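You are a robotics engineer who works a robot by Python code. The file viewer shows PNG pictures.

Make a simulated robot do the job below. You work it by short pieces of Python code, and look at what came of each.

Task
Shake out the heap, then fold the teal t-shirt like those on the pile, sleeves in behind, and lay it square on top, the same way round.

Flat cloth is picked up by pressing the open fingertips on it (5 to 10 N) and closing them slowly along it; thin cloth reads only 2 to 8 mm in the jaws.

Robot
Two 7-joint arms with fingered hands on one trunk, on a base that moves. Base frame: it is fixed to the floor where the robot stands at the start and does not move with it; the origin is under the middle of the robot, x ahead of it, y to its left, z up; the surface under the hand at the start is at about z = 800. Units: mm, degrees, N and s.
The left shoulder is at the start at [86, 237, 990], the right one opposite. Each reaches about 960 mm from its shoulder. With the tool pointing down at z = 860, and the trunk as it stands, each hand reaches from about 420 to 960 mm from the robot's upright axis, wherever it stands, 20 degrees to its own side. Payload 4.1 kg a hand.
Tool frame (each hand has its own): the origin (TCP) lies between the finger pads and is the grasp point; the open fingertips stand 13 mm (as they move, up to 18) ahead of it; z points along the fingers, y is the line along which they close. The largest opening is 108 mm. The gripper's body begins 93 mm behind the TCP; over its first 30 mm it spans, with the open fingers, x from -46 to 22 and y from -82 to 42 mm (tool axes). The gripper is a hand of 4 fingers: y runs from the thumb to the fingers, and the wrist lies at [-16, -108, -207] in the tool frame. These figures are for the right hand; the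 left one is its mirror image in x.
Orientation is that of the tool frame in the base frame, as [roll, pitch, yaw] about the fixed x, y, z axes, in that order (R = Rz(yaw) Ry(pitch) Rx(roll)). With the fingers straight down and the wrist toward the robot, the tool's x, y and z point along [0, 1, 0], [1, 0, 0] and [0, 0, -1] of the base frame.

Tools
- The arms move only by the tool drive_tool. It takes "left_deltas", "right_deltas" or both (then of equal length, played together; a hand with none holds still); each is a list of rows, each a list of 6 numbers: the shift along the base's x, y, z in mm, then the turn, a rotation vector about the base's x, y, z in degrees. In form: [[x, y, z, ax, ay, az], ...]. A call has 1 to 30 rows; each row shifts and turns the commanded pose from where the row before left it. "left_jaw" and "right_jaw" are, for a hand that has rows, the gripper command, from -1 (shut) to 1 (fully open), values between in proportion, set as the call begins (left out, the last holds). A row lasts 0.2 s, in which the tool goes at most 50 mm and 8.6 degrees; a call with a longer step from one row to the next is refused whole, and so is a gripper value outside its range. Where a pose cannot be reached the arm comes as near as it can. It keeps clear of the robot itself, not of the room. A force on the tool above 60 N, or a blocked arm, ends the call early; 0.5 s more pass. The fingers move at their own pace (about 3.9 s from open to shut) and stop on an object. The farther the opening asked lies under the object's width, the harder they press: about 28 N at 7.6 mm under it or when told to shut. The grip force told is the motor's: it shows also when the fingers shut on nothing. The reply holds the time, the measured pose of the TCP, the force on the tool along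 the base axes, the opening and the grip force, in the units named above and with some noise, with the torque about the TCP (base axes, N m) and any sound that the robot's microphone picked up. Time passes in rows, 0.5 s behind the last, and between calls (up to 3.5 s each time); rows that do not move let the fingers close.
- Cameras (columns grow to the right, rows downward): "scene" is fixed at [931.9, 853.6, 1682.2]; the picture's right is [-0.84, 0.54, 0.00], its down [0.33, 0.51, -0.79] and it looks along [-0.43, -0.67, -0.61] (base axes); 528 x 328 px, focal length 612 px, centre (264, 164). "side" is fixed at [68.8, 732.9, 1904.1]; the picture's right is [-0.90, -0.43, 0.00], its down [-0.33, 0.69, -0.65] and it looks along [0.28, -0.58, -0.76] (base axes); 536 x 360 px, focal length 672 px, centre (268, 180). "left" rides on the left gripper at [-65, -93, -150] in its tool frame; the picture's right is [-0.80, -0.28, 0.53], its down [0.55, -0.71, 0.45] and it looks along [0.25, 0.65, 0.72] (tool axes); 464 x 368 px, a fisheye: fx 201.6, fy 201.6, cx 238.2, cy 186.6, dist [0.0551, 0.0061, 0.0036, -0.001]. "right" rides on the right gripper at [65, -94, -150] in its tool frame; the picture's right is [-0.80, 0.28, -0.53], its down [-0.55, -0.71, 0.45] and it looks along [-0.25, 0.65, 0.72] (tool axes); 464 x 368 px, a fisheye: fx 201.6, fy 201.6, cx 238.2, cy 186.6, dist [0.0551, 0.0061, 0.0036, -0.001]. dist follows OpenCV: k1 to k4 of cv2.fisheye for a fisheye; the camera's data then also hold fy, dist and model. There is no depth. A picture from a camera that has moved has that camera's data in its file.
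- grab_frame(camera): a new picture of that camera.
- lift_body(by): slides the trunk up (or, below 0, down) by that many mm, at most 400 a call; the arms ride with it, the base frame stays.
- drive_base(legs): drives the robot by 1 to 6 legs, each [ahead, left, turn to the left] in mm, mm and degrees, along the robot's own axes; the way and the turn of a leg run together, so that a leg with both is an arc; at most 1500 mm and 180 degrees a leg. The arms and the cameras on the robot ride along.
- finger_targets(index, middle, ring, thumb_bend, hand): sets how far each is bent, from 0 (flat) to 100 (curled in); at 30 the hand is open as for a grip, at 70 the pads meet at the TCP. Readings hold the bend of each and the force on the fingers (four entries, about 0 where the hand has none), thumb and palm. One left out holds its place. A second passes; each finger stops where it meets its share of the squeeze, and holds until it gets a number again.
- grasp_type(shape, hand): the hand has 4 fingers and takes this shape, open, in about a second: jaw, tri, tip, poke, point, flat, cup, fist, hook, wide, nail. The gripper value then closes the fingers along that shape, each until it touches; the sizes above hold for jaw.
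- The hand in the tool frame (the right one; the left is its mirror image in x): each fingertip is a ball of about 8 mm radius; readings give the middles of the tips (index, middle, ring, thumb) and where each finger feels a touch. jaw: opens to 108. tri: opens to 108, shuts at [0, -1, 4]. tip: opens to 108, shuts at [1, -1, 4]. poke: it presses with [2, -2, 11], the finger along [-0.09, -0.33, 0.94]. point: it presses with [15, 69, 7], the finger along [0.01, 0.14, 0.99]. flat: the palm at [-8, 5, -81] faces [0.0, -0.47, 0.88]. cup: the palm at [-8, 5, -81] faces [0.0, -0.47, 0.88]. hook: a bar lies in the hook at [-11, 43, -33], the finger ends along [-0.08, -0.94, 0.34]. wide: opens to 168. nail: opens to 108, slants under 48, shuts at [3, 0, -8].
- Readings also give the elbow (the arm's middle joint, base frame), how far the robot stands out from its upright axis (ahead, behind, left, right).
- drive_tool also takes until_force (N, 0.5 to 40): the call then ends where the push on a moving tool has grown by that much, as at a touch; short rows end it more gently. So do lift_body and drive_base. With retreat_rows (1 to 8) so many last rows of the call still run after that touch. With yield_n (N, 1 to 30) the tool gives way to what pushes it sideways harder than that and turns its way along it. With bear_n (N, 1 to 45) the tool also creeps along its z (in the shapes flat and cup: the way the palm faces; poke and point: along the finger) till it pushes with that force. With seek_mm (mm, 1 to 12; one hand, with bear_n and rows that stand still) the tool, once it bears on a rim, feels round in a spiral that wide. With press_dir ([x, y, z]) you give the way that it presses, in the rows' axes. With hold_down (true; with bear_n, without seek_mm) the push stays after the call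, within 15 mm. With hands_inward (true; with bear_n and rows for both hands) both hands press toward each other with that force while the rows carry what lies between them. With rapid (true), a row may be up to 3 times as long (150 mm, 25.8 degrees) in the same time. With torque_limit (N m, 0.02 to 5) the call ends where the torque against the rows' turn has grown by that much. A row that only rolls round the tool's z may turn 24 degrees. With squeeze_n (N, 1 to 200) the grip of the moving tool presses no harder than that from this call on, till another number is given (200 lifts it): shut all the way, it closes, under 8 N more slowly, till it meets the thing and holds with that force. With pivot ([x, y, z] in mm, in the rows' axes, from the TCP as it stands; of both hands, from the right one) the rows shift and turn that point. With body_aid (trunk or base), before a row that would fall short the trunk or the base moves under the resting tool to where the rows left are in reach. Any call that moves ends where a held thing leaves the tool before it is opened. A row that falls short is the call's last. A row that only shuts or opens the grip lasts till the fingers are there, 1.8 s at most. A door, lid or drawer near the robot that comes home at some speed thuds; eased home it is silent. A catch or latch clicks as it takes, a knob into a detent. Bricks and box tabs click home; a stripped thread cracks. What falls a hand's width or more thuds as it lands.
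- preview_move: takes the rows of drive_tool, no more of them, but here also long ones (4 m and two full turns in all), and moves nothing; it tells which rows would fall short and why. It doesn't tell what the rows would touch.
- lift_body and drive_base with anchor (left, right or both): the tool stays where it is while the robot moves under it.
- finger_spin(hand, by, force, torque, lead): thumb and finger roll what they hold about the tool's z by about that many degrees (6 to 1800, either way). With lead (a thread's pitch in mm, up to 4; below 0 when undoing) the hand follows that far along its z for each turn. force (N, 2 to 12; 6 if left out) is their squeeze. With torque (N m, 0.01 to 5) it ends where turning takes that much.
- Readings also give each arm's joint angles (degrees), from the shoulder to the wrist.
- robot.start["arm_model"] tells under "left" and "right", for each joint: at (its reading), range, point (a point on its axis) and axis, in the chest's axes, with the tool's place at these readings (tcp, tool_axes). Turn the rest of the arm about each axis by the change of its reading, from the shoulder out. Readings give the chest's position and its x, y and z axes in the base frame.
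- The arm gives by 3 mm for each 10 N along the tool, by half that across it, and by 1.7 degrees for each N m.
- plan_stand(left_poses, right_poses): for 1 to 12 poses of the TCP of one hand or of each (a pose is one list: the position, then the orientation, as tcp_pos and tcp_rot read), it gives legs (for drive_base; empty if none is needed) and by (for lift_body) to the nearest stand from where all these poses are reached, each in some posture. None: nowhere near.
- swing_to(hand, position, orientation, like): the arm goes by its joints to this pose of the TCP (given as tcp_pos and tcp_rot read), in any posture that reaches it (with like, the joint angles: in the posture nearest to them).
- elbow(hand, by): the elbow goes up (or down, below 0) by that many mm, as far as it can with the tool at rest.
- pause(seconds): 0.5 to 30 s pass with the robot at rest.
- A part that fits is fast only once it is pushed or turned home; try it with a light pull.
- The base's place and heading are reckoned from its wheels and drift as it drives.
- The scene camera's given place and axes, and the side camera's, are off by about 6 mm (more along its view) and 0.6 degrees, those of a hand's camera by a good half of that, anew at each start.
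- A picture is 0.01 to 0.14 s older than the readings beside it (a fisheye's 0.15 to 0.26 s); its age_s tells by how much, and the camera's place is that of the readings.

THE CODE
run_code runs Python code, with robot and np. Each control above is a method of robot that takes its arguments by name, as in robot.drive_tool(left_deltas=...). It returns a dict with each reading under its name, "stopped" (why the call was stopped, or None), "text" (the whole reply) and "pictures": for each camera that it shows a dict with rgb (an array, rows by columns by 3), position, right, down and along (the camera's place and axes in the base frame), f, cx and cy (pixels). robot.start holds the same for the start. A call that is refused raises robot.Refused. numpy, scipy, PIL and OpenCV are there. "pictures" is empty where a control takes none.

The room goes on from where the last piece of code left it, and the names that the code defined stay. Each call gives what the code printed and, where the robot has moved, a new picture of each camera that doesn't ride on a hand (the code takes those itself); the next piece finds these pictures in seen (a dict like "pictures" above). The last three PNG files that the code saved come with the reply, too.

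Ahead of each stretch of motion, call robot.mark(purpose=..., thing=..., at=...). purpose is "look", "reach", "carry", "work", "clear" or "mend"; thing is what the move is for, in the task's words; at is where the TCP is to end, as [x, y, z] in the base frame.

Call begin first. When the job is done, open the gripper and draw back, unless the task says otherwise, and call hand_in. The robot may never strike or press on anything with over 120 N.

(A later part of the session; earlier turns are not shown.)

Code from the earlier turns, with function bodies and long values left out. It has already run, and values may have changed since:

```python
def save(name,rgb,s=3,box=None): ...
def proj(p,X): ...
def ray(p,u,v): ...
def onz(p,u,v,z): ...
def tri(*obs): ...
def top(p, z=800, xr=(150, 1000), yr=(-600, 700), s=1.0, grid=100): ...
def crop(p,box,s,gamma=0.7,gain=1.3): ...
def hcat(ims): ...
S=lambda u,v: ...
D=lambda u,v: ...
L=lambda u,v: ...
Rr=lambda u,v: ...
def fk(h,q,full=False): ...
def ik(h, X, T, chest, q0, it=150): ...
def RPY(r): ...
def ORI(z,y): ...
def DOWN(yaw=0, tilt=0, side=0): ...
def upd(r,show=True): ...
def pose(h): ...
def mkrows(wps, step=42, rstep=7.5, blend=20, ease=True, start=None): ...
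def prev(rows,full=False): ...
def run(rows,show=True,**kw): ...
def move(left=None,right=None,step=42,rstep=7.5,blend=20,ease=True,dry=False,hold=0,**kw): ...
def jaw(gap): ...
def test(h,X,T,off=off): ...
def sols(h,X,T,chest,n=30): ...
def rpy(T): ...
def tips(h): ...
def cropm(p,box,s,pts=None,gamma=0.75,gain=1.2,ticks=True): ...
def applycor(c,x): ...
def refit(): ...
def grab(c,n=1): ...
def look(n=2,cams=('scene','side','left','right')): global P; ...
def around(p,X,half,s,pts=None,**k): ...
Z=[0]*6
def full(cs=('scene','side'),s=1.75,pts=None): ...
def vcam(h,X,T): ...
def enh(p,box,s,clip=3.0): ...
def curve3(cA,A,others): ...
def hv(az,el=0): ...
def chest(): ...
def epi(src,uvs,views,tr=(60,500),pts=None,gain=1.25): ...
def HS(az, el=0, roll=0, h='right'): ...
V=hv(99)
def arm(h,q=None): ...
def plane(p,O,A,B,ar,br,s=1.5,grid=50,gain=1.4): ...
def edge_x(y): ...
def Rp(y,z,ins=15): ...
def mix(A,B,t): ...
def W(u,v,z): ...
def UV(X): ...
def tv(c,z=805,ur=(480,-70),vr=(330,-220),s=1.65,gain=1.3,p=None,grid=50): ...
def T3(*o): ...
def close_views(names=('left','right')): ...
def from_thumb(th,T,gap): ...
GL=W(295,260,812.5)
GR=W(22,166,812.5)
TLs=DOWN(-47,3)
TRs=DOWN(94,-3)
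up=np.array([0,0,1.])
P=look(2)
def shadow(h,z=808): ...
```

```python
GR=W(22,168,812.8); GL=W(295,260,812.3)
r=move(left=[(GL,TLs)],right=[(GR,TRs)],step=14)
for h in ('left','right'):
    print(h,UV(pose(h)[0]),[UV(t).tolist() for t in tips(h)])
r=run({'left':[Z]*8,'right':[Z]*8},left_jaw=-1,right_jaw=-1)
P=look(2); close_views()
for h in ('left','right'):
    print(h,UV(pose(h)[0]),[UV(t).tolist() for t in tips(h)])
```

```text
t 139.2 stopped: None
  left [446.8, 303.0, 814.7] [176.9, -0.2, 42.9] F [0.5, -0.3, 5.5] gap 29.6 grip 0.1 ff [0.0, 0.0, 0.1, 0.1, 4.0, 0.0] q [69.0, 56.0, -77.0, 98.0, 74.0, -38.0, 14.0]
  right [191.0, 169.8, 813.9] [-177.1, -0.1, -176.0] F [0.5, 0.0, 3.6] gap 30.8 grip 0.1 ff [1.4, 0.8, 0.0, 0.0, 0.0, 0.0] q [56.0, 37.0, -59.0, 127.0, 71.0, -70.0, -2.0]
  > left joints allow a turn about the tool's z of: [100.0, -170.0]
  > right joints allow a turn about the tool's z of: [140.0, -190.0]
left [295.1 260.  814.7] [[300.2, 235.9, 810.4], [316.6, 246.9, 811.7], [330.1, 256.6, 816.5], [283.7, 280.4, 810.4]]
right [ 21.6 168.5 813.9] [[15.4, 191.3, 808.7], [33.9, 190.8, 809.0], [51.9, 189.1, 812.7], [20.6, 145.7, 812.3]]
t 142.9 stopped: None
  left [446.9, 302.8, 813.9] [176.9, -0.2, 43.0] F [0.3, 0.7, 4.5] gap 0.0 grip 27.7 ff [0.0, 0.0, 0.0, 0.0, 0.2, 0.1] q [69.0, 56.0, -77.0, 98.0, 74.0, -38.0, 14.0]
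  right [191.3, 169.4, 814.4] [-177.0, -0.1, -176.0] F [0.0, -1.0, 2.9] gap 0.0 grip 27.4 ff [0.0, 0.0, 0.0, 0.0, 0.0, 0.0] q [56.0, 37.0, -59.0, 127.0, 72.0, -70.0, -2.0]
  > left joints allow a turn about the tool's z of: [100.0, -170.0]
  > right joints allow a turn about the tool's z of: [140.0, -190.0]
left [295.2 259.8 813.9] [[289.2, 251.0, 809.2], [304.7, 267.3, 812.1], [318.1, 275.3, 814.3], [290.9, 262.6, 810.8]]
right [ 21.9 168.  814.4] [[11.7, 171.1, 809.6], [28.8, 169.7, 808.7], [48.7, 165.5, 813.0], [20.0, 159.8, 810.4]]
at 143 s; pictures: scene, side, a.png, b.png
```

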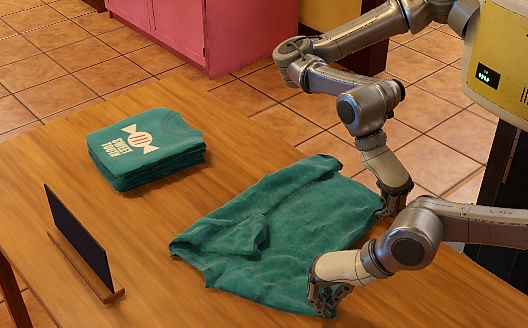

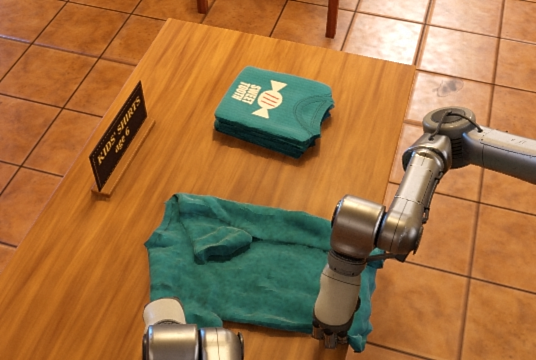

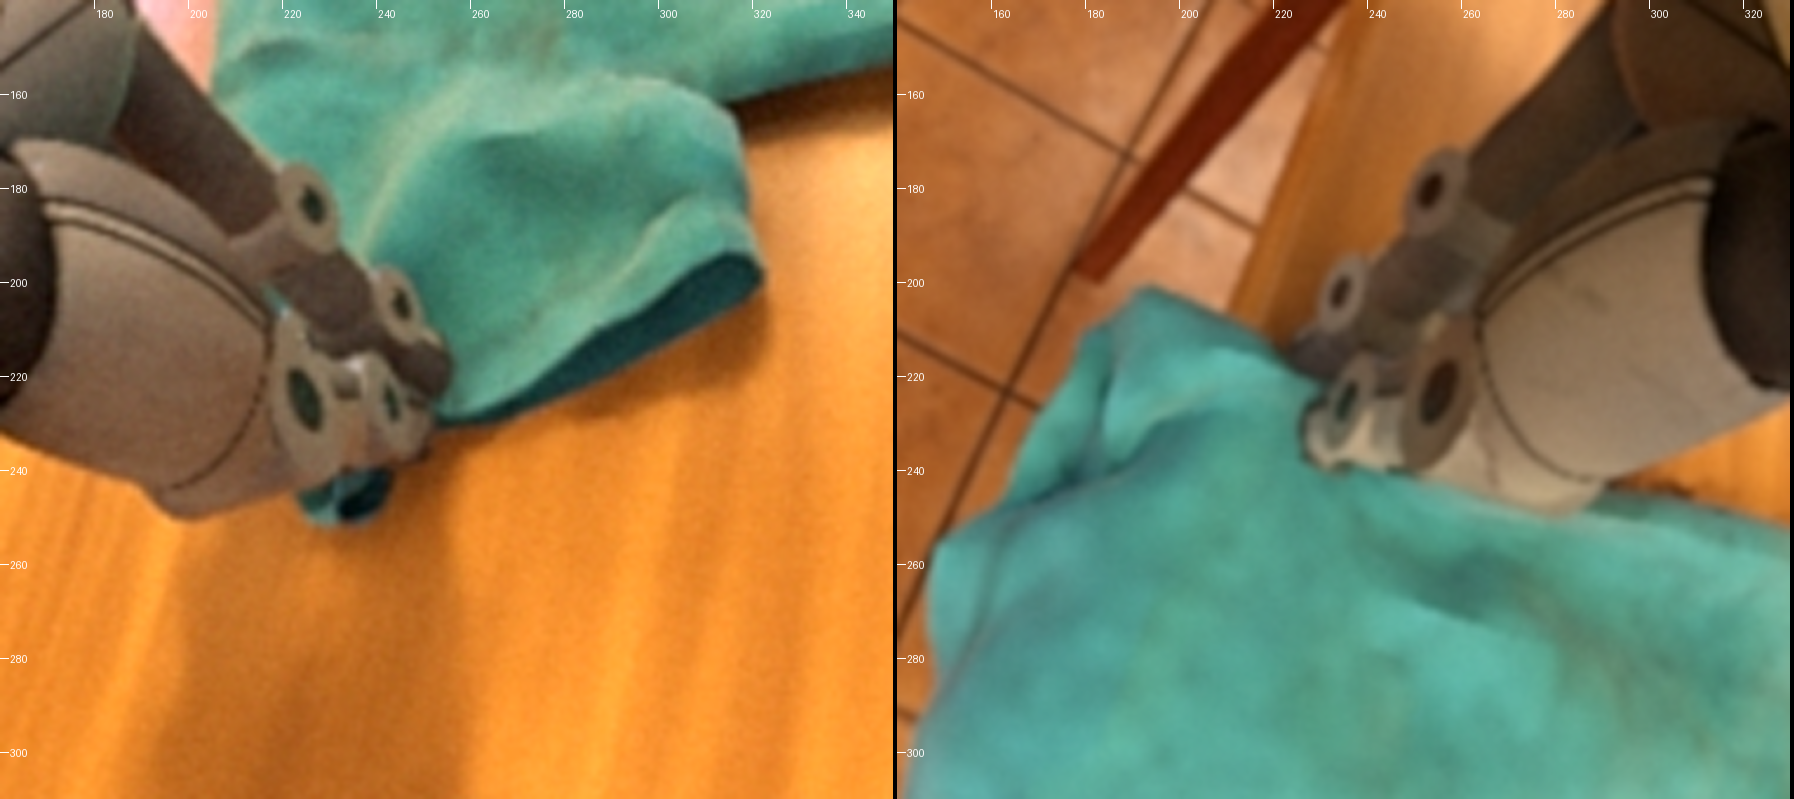

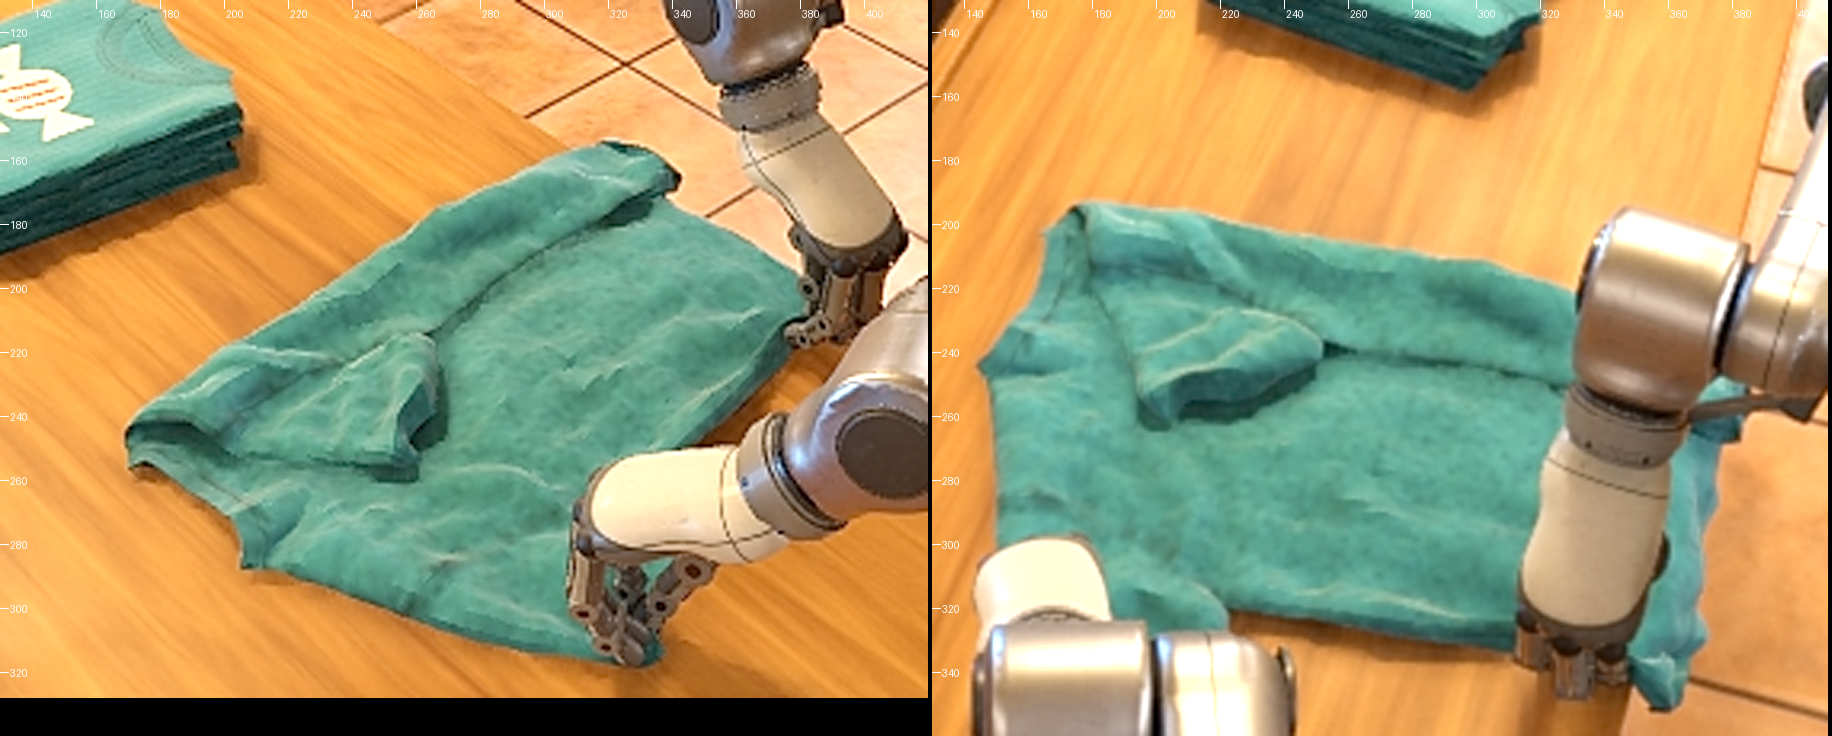

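```python
robot.mark(purpose='work',thing='fold left side and sleeve of the teal t-shirt in behind',at=[float(x) for x in W(298,-22,842)])
r=move(left=[(W(297,235,858),DOWN(-47,2)),(W(297,110,864),DOWN(-47,-3))],right=[(W(22,164,826),DOWN(94,0)),(W(21,128,850),DOWN(94,12))],step=22,rstep=5)
P=look(2); close_views()
save('c.png',hcat([tv('scene',810,s=1.6),tv('side',810,s=1.6)]),1)
```

```text
t 146.2 stopped: None
  left [472.0, 155.3, 863.2] [-177.2, 0.4, 42.9] F [1.1, -0.9, 1.2] gap 0.0 grip 27.9 ff [0.0, 0.1, 0.0, 0.0, 0.0, 0.1] q [81.0, 38.0, -77.0, 86.0, 76.0, -51.0, 21.0]
  right [196.9, 128.6, 848.4] [168.1, -0.1, -176.3] F [-1.5, 0.0, 1.5] gap 0.0 grip 28.0 ff [0.1, 0.0, 0.0, 0.0, 0.0, 0.0] q [47.0, 47.0, -48.0, 131.0, 82.0, -59.0, -13.0]
  > left joints allow a turn about the tool's z of: [60.0, -130.0]
  > right joints allow a turn about the tool's z of: [100.0, -190.0]
at 146 s; pictures: scene, side, a.png, b.png, c.png
```

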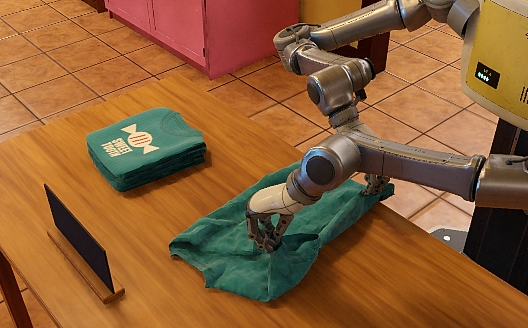

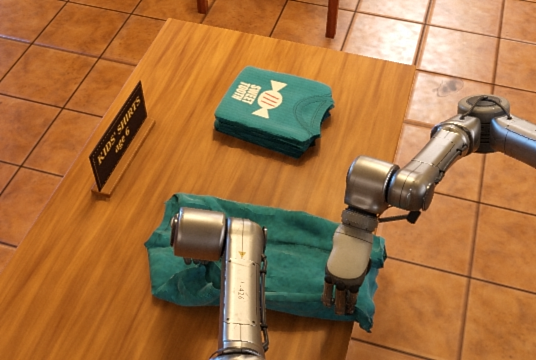

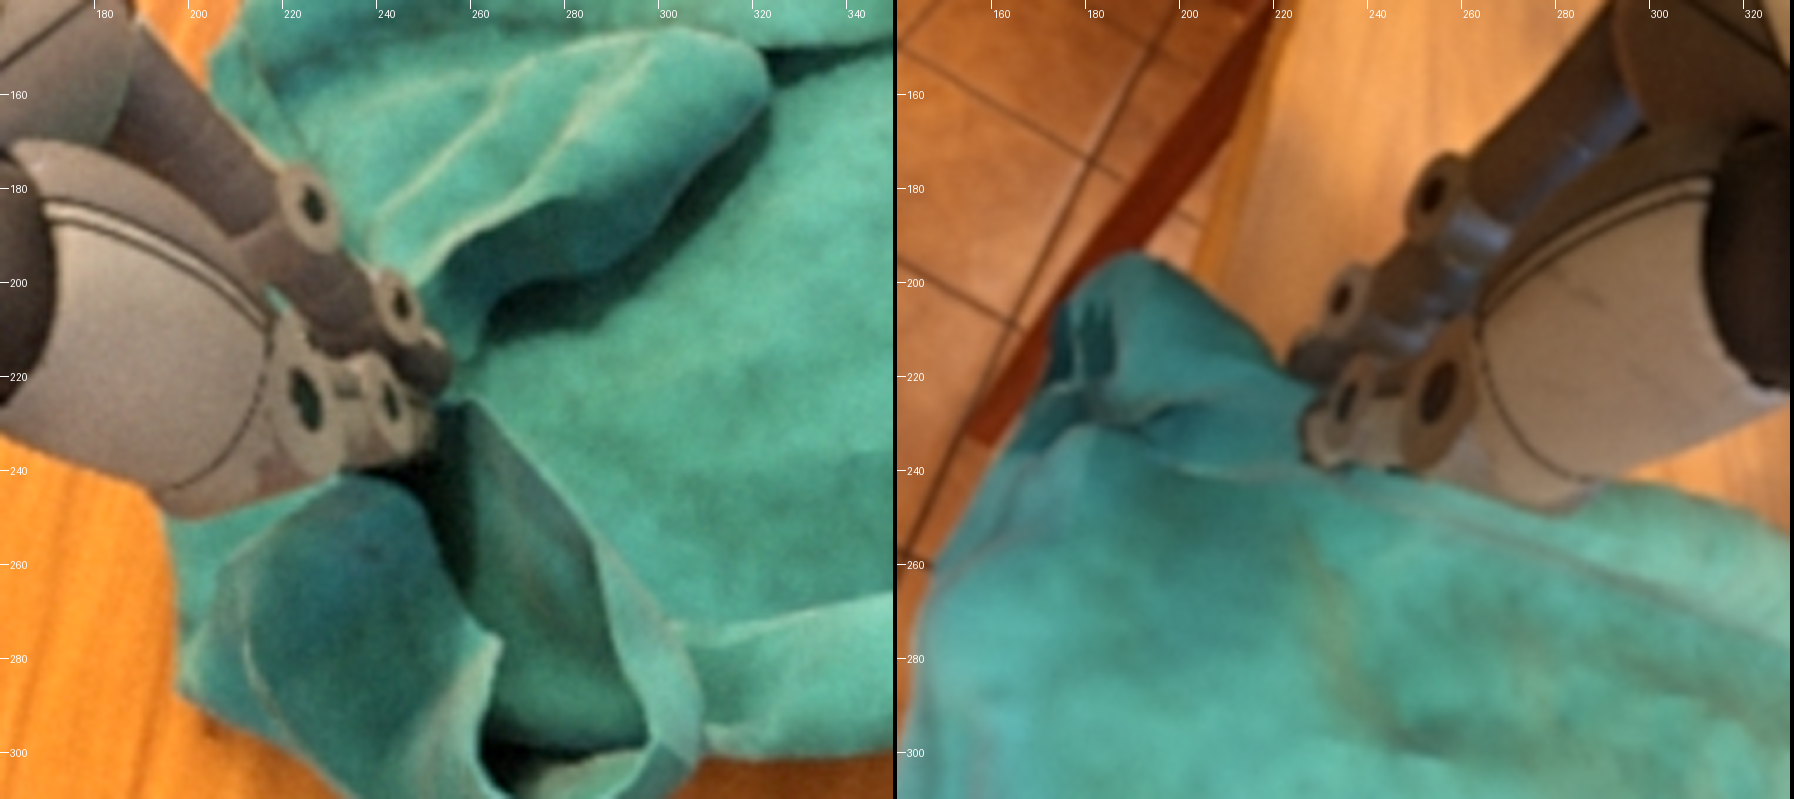

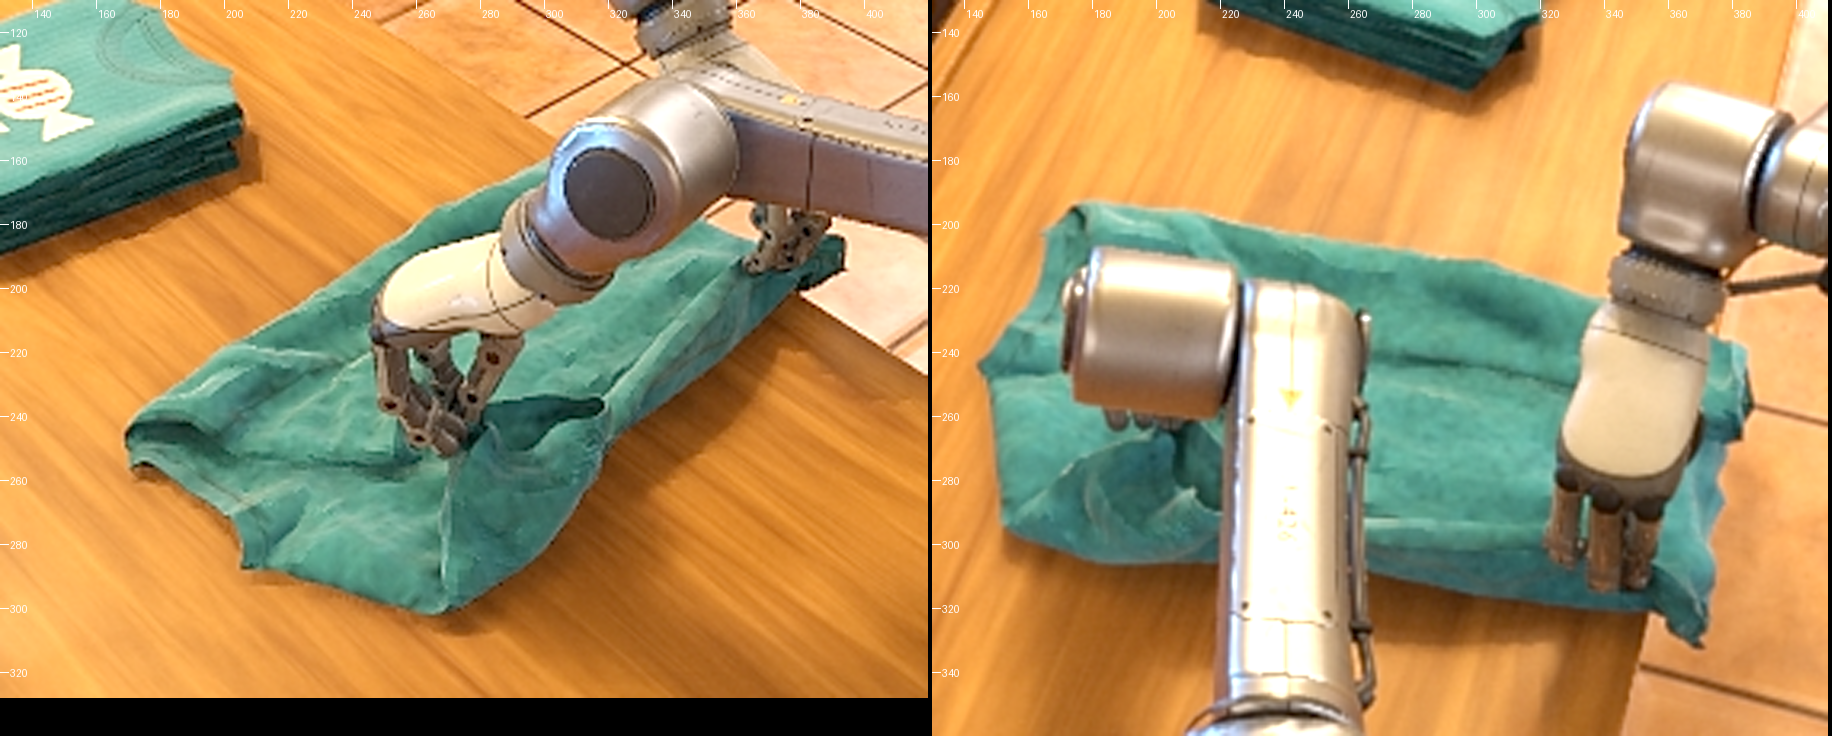

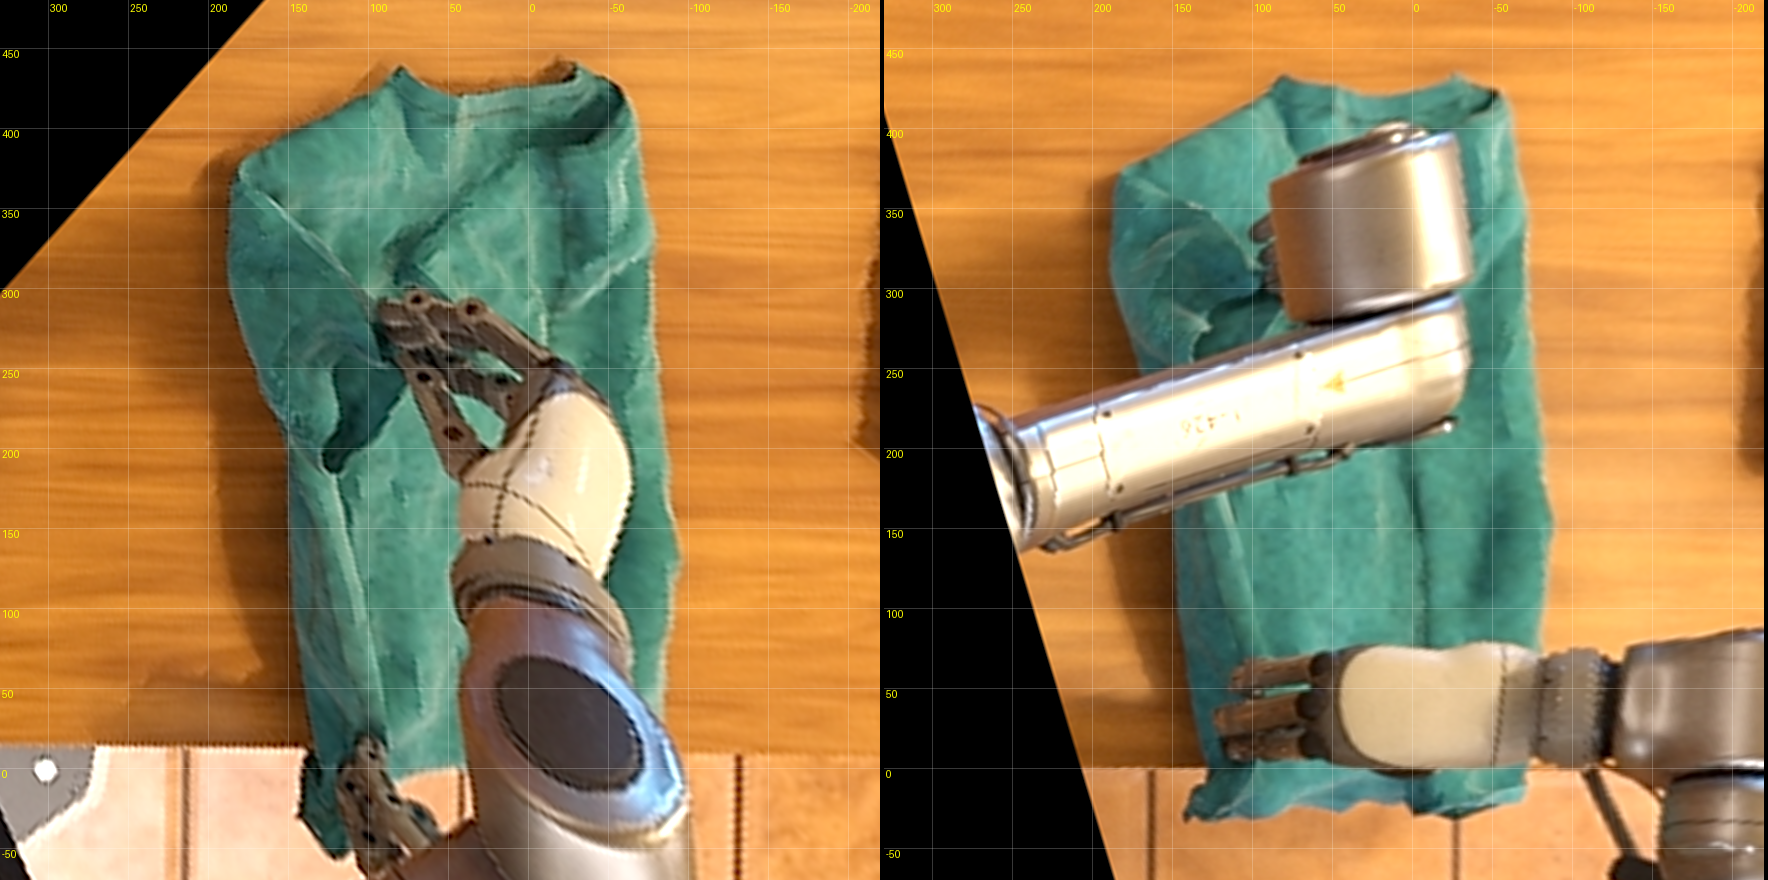

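```python
r=move(left=[(W(300,10,858),DOWN(-47,-9))],right=[(W(20,74,843),DOWN(94,32))],step=20,rstep=5)
P=look(2); close_views()
save('c.png',hcat([tv('scene',810,s=1.6),tv('side',810,s=1.6)]),1)
save('a.png',hcat([tv('left',810,s=1.6),tv('right',810,s=1.6)]),1)
```

```text
t 149.3 stopped: None
  left [490.5, 56.0, 857.3] [-170.6, -0.4, 43.2] F [1.1, -1.7, 0.9] gap 0.0 grip 28.3 ff [0.1, 0.1, 0.1, 0.1, 0.0, 0.1] q [87.0, 19.0, -79.0, 63.0, 83.0, -57.0, 16.0]
  right [203.7, 76.5, 843.3] [147.8, 0.2, -175.8] F [0.0, -0.9, 0.9] gap 0.0 grip 27.7 ff [0.0, 0.0, 0.0, 0.1, 0.1, 0.1] q [32.0, 53.0, -34.0, 125.0, 108.0, -50.0, -44.0]
  > left joints allow a turn about the tool's z of: [30.0, -80.0]
  > right joints allow a turn about the tool's z of: [120.0, -170.0]
at 149 s; pictures: scene, side, b.png, c.png, a.png
```

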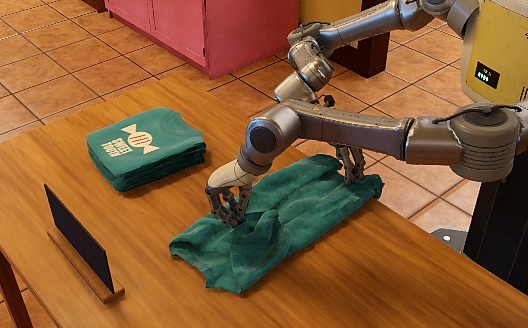

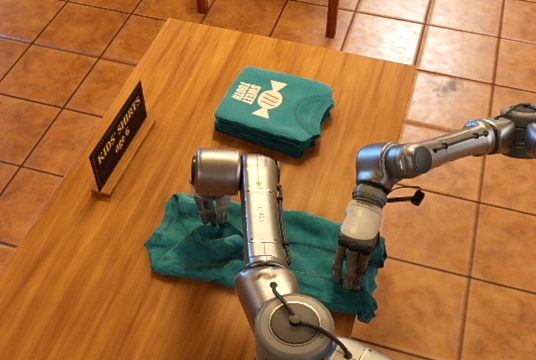

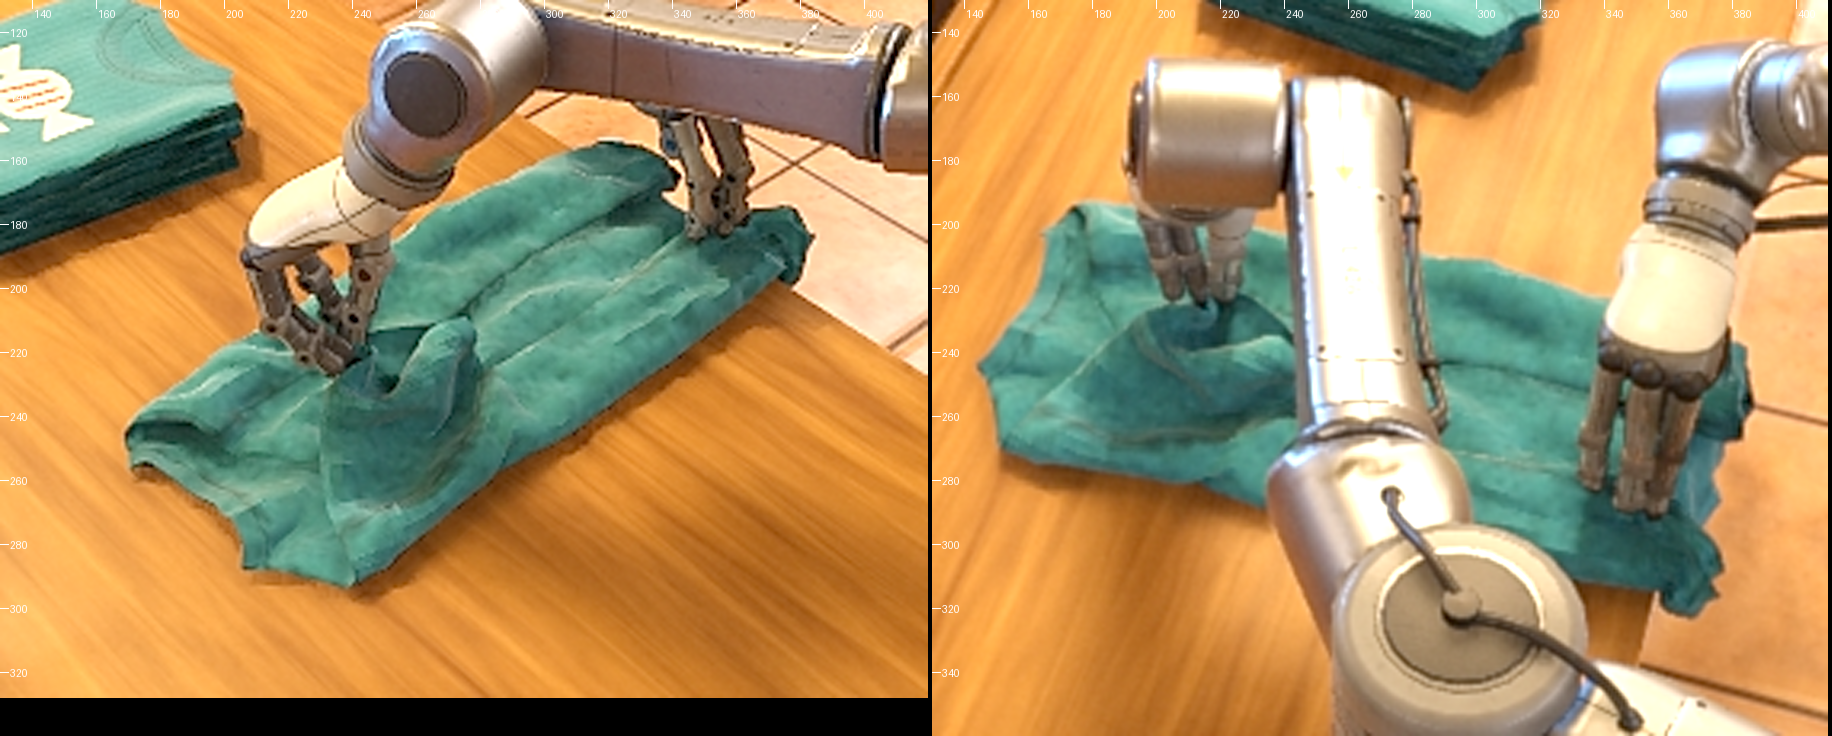

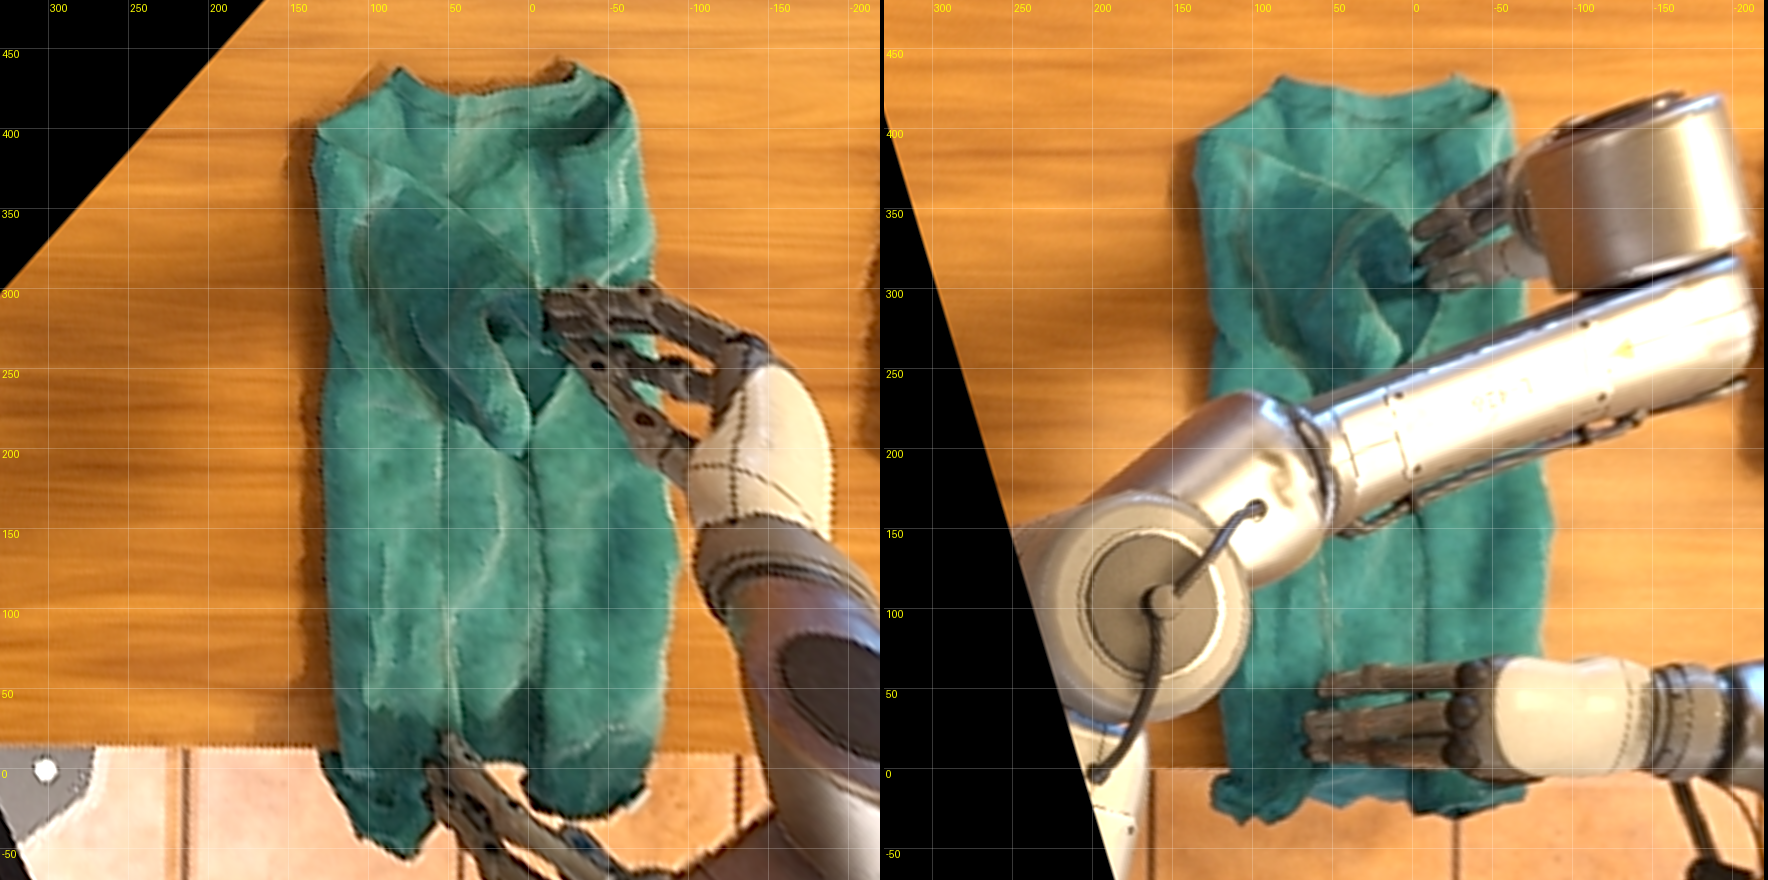

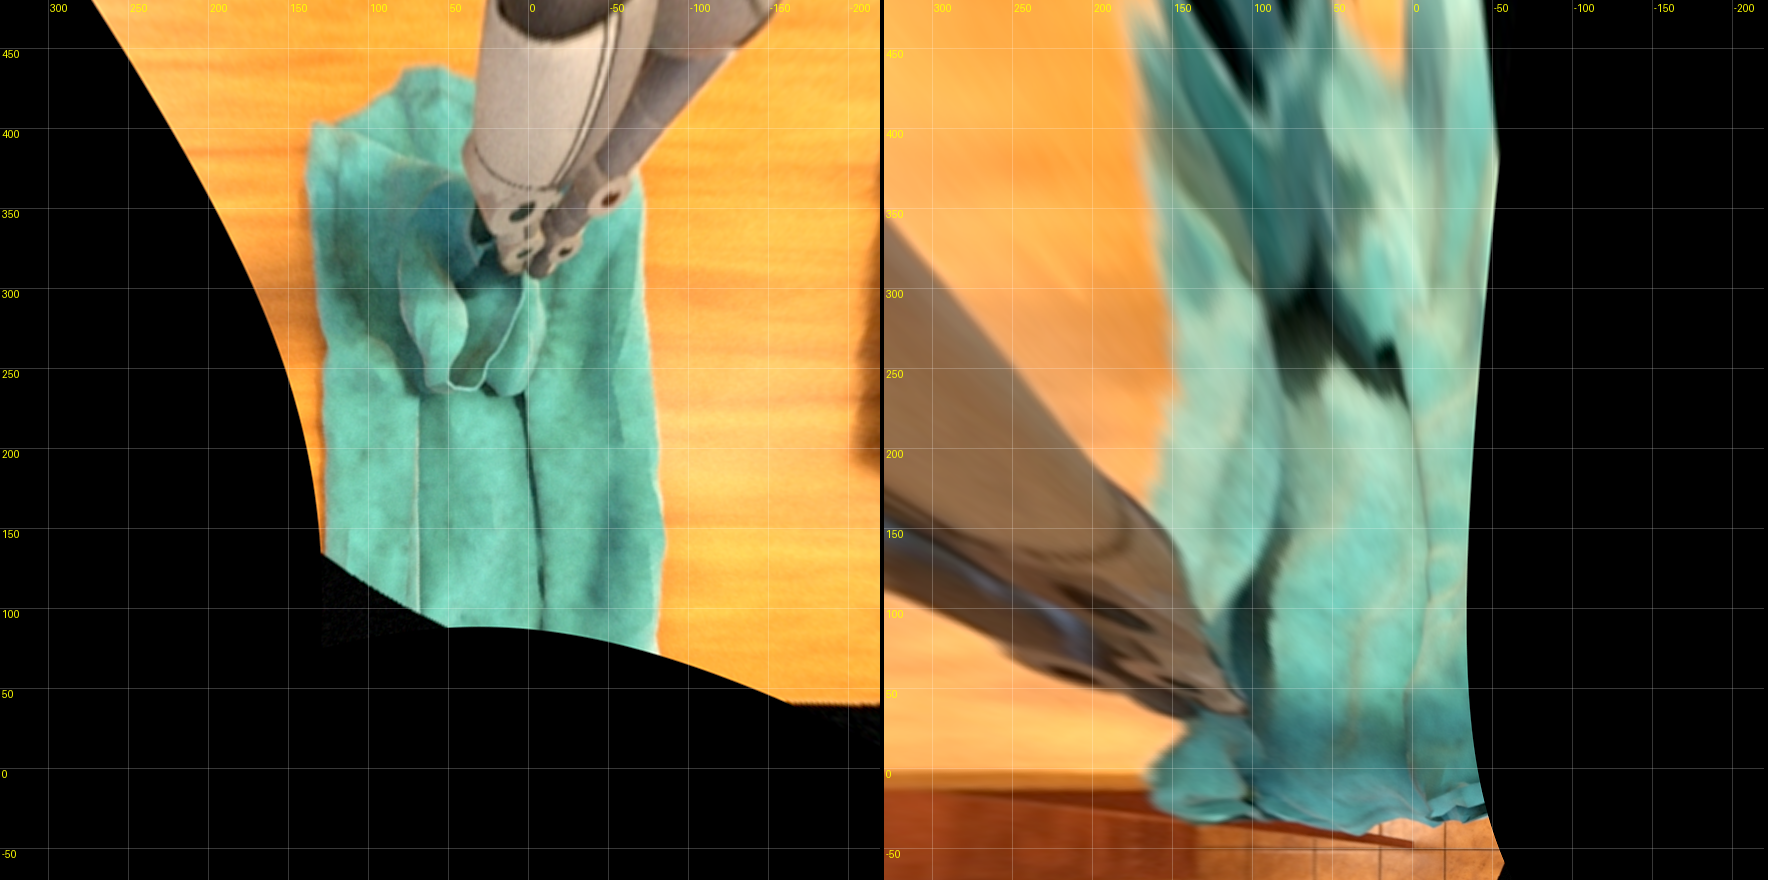

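```python
r=move(left=[(W(303,-26,848),DOWN(-47,-11))],right=[(W(20,49,836),DOWN(94,38))],step=14,rstep=4)
P=look(2); close_views()
save('c.png',hcat([tv('scene',810,s=1.6),tv('side',810,s=1.6)]),1)
save('a.png',hcat([tv('left',810,s=1.6),cropm(P['right'],(140,140,330,310),4.7,None,0.9,1.2)]),1)
```

```text
t 151.6 stopped: None
  left [499.9, 22.0, 847.9] [-169.1, 0.2, 43.2] F [3.4, -0.5, -0.5] gap 0.0 grip 27.9 ff [0.0, 0.0, 0.0, 0.1, 0.1, 0.0] q [89.0, 10.0, -77.0, 48.0, 86.0, -59.0, 9.0]
  right [208.0, 51.5, 835.8] [142.0, 0.0, -176.0] F [0.7, 0.0, 1.0] gap 0.0 grip 27.7 ff [0.1, 0.0, 0.0, 0.0, 0.0, 0.0] q [26.0, 52.0, -28.0, 121.0, 117.0, -53.0, -55.0]
  > left joints allow a turn about the tool's z of: [10.0, -60.0]
  > right joints allow a turn about the tool's z of: [30.0, -160.0]
at 152 s; pictures: scene, side, b.png, c.png, a.png
```

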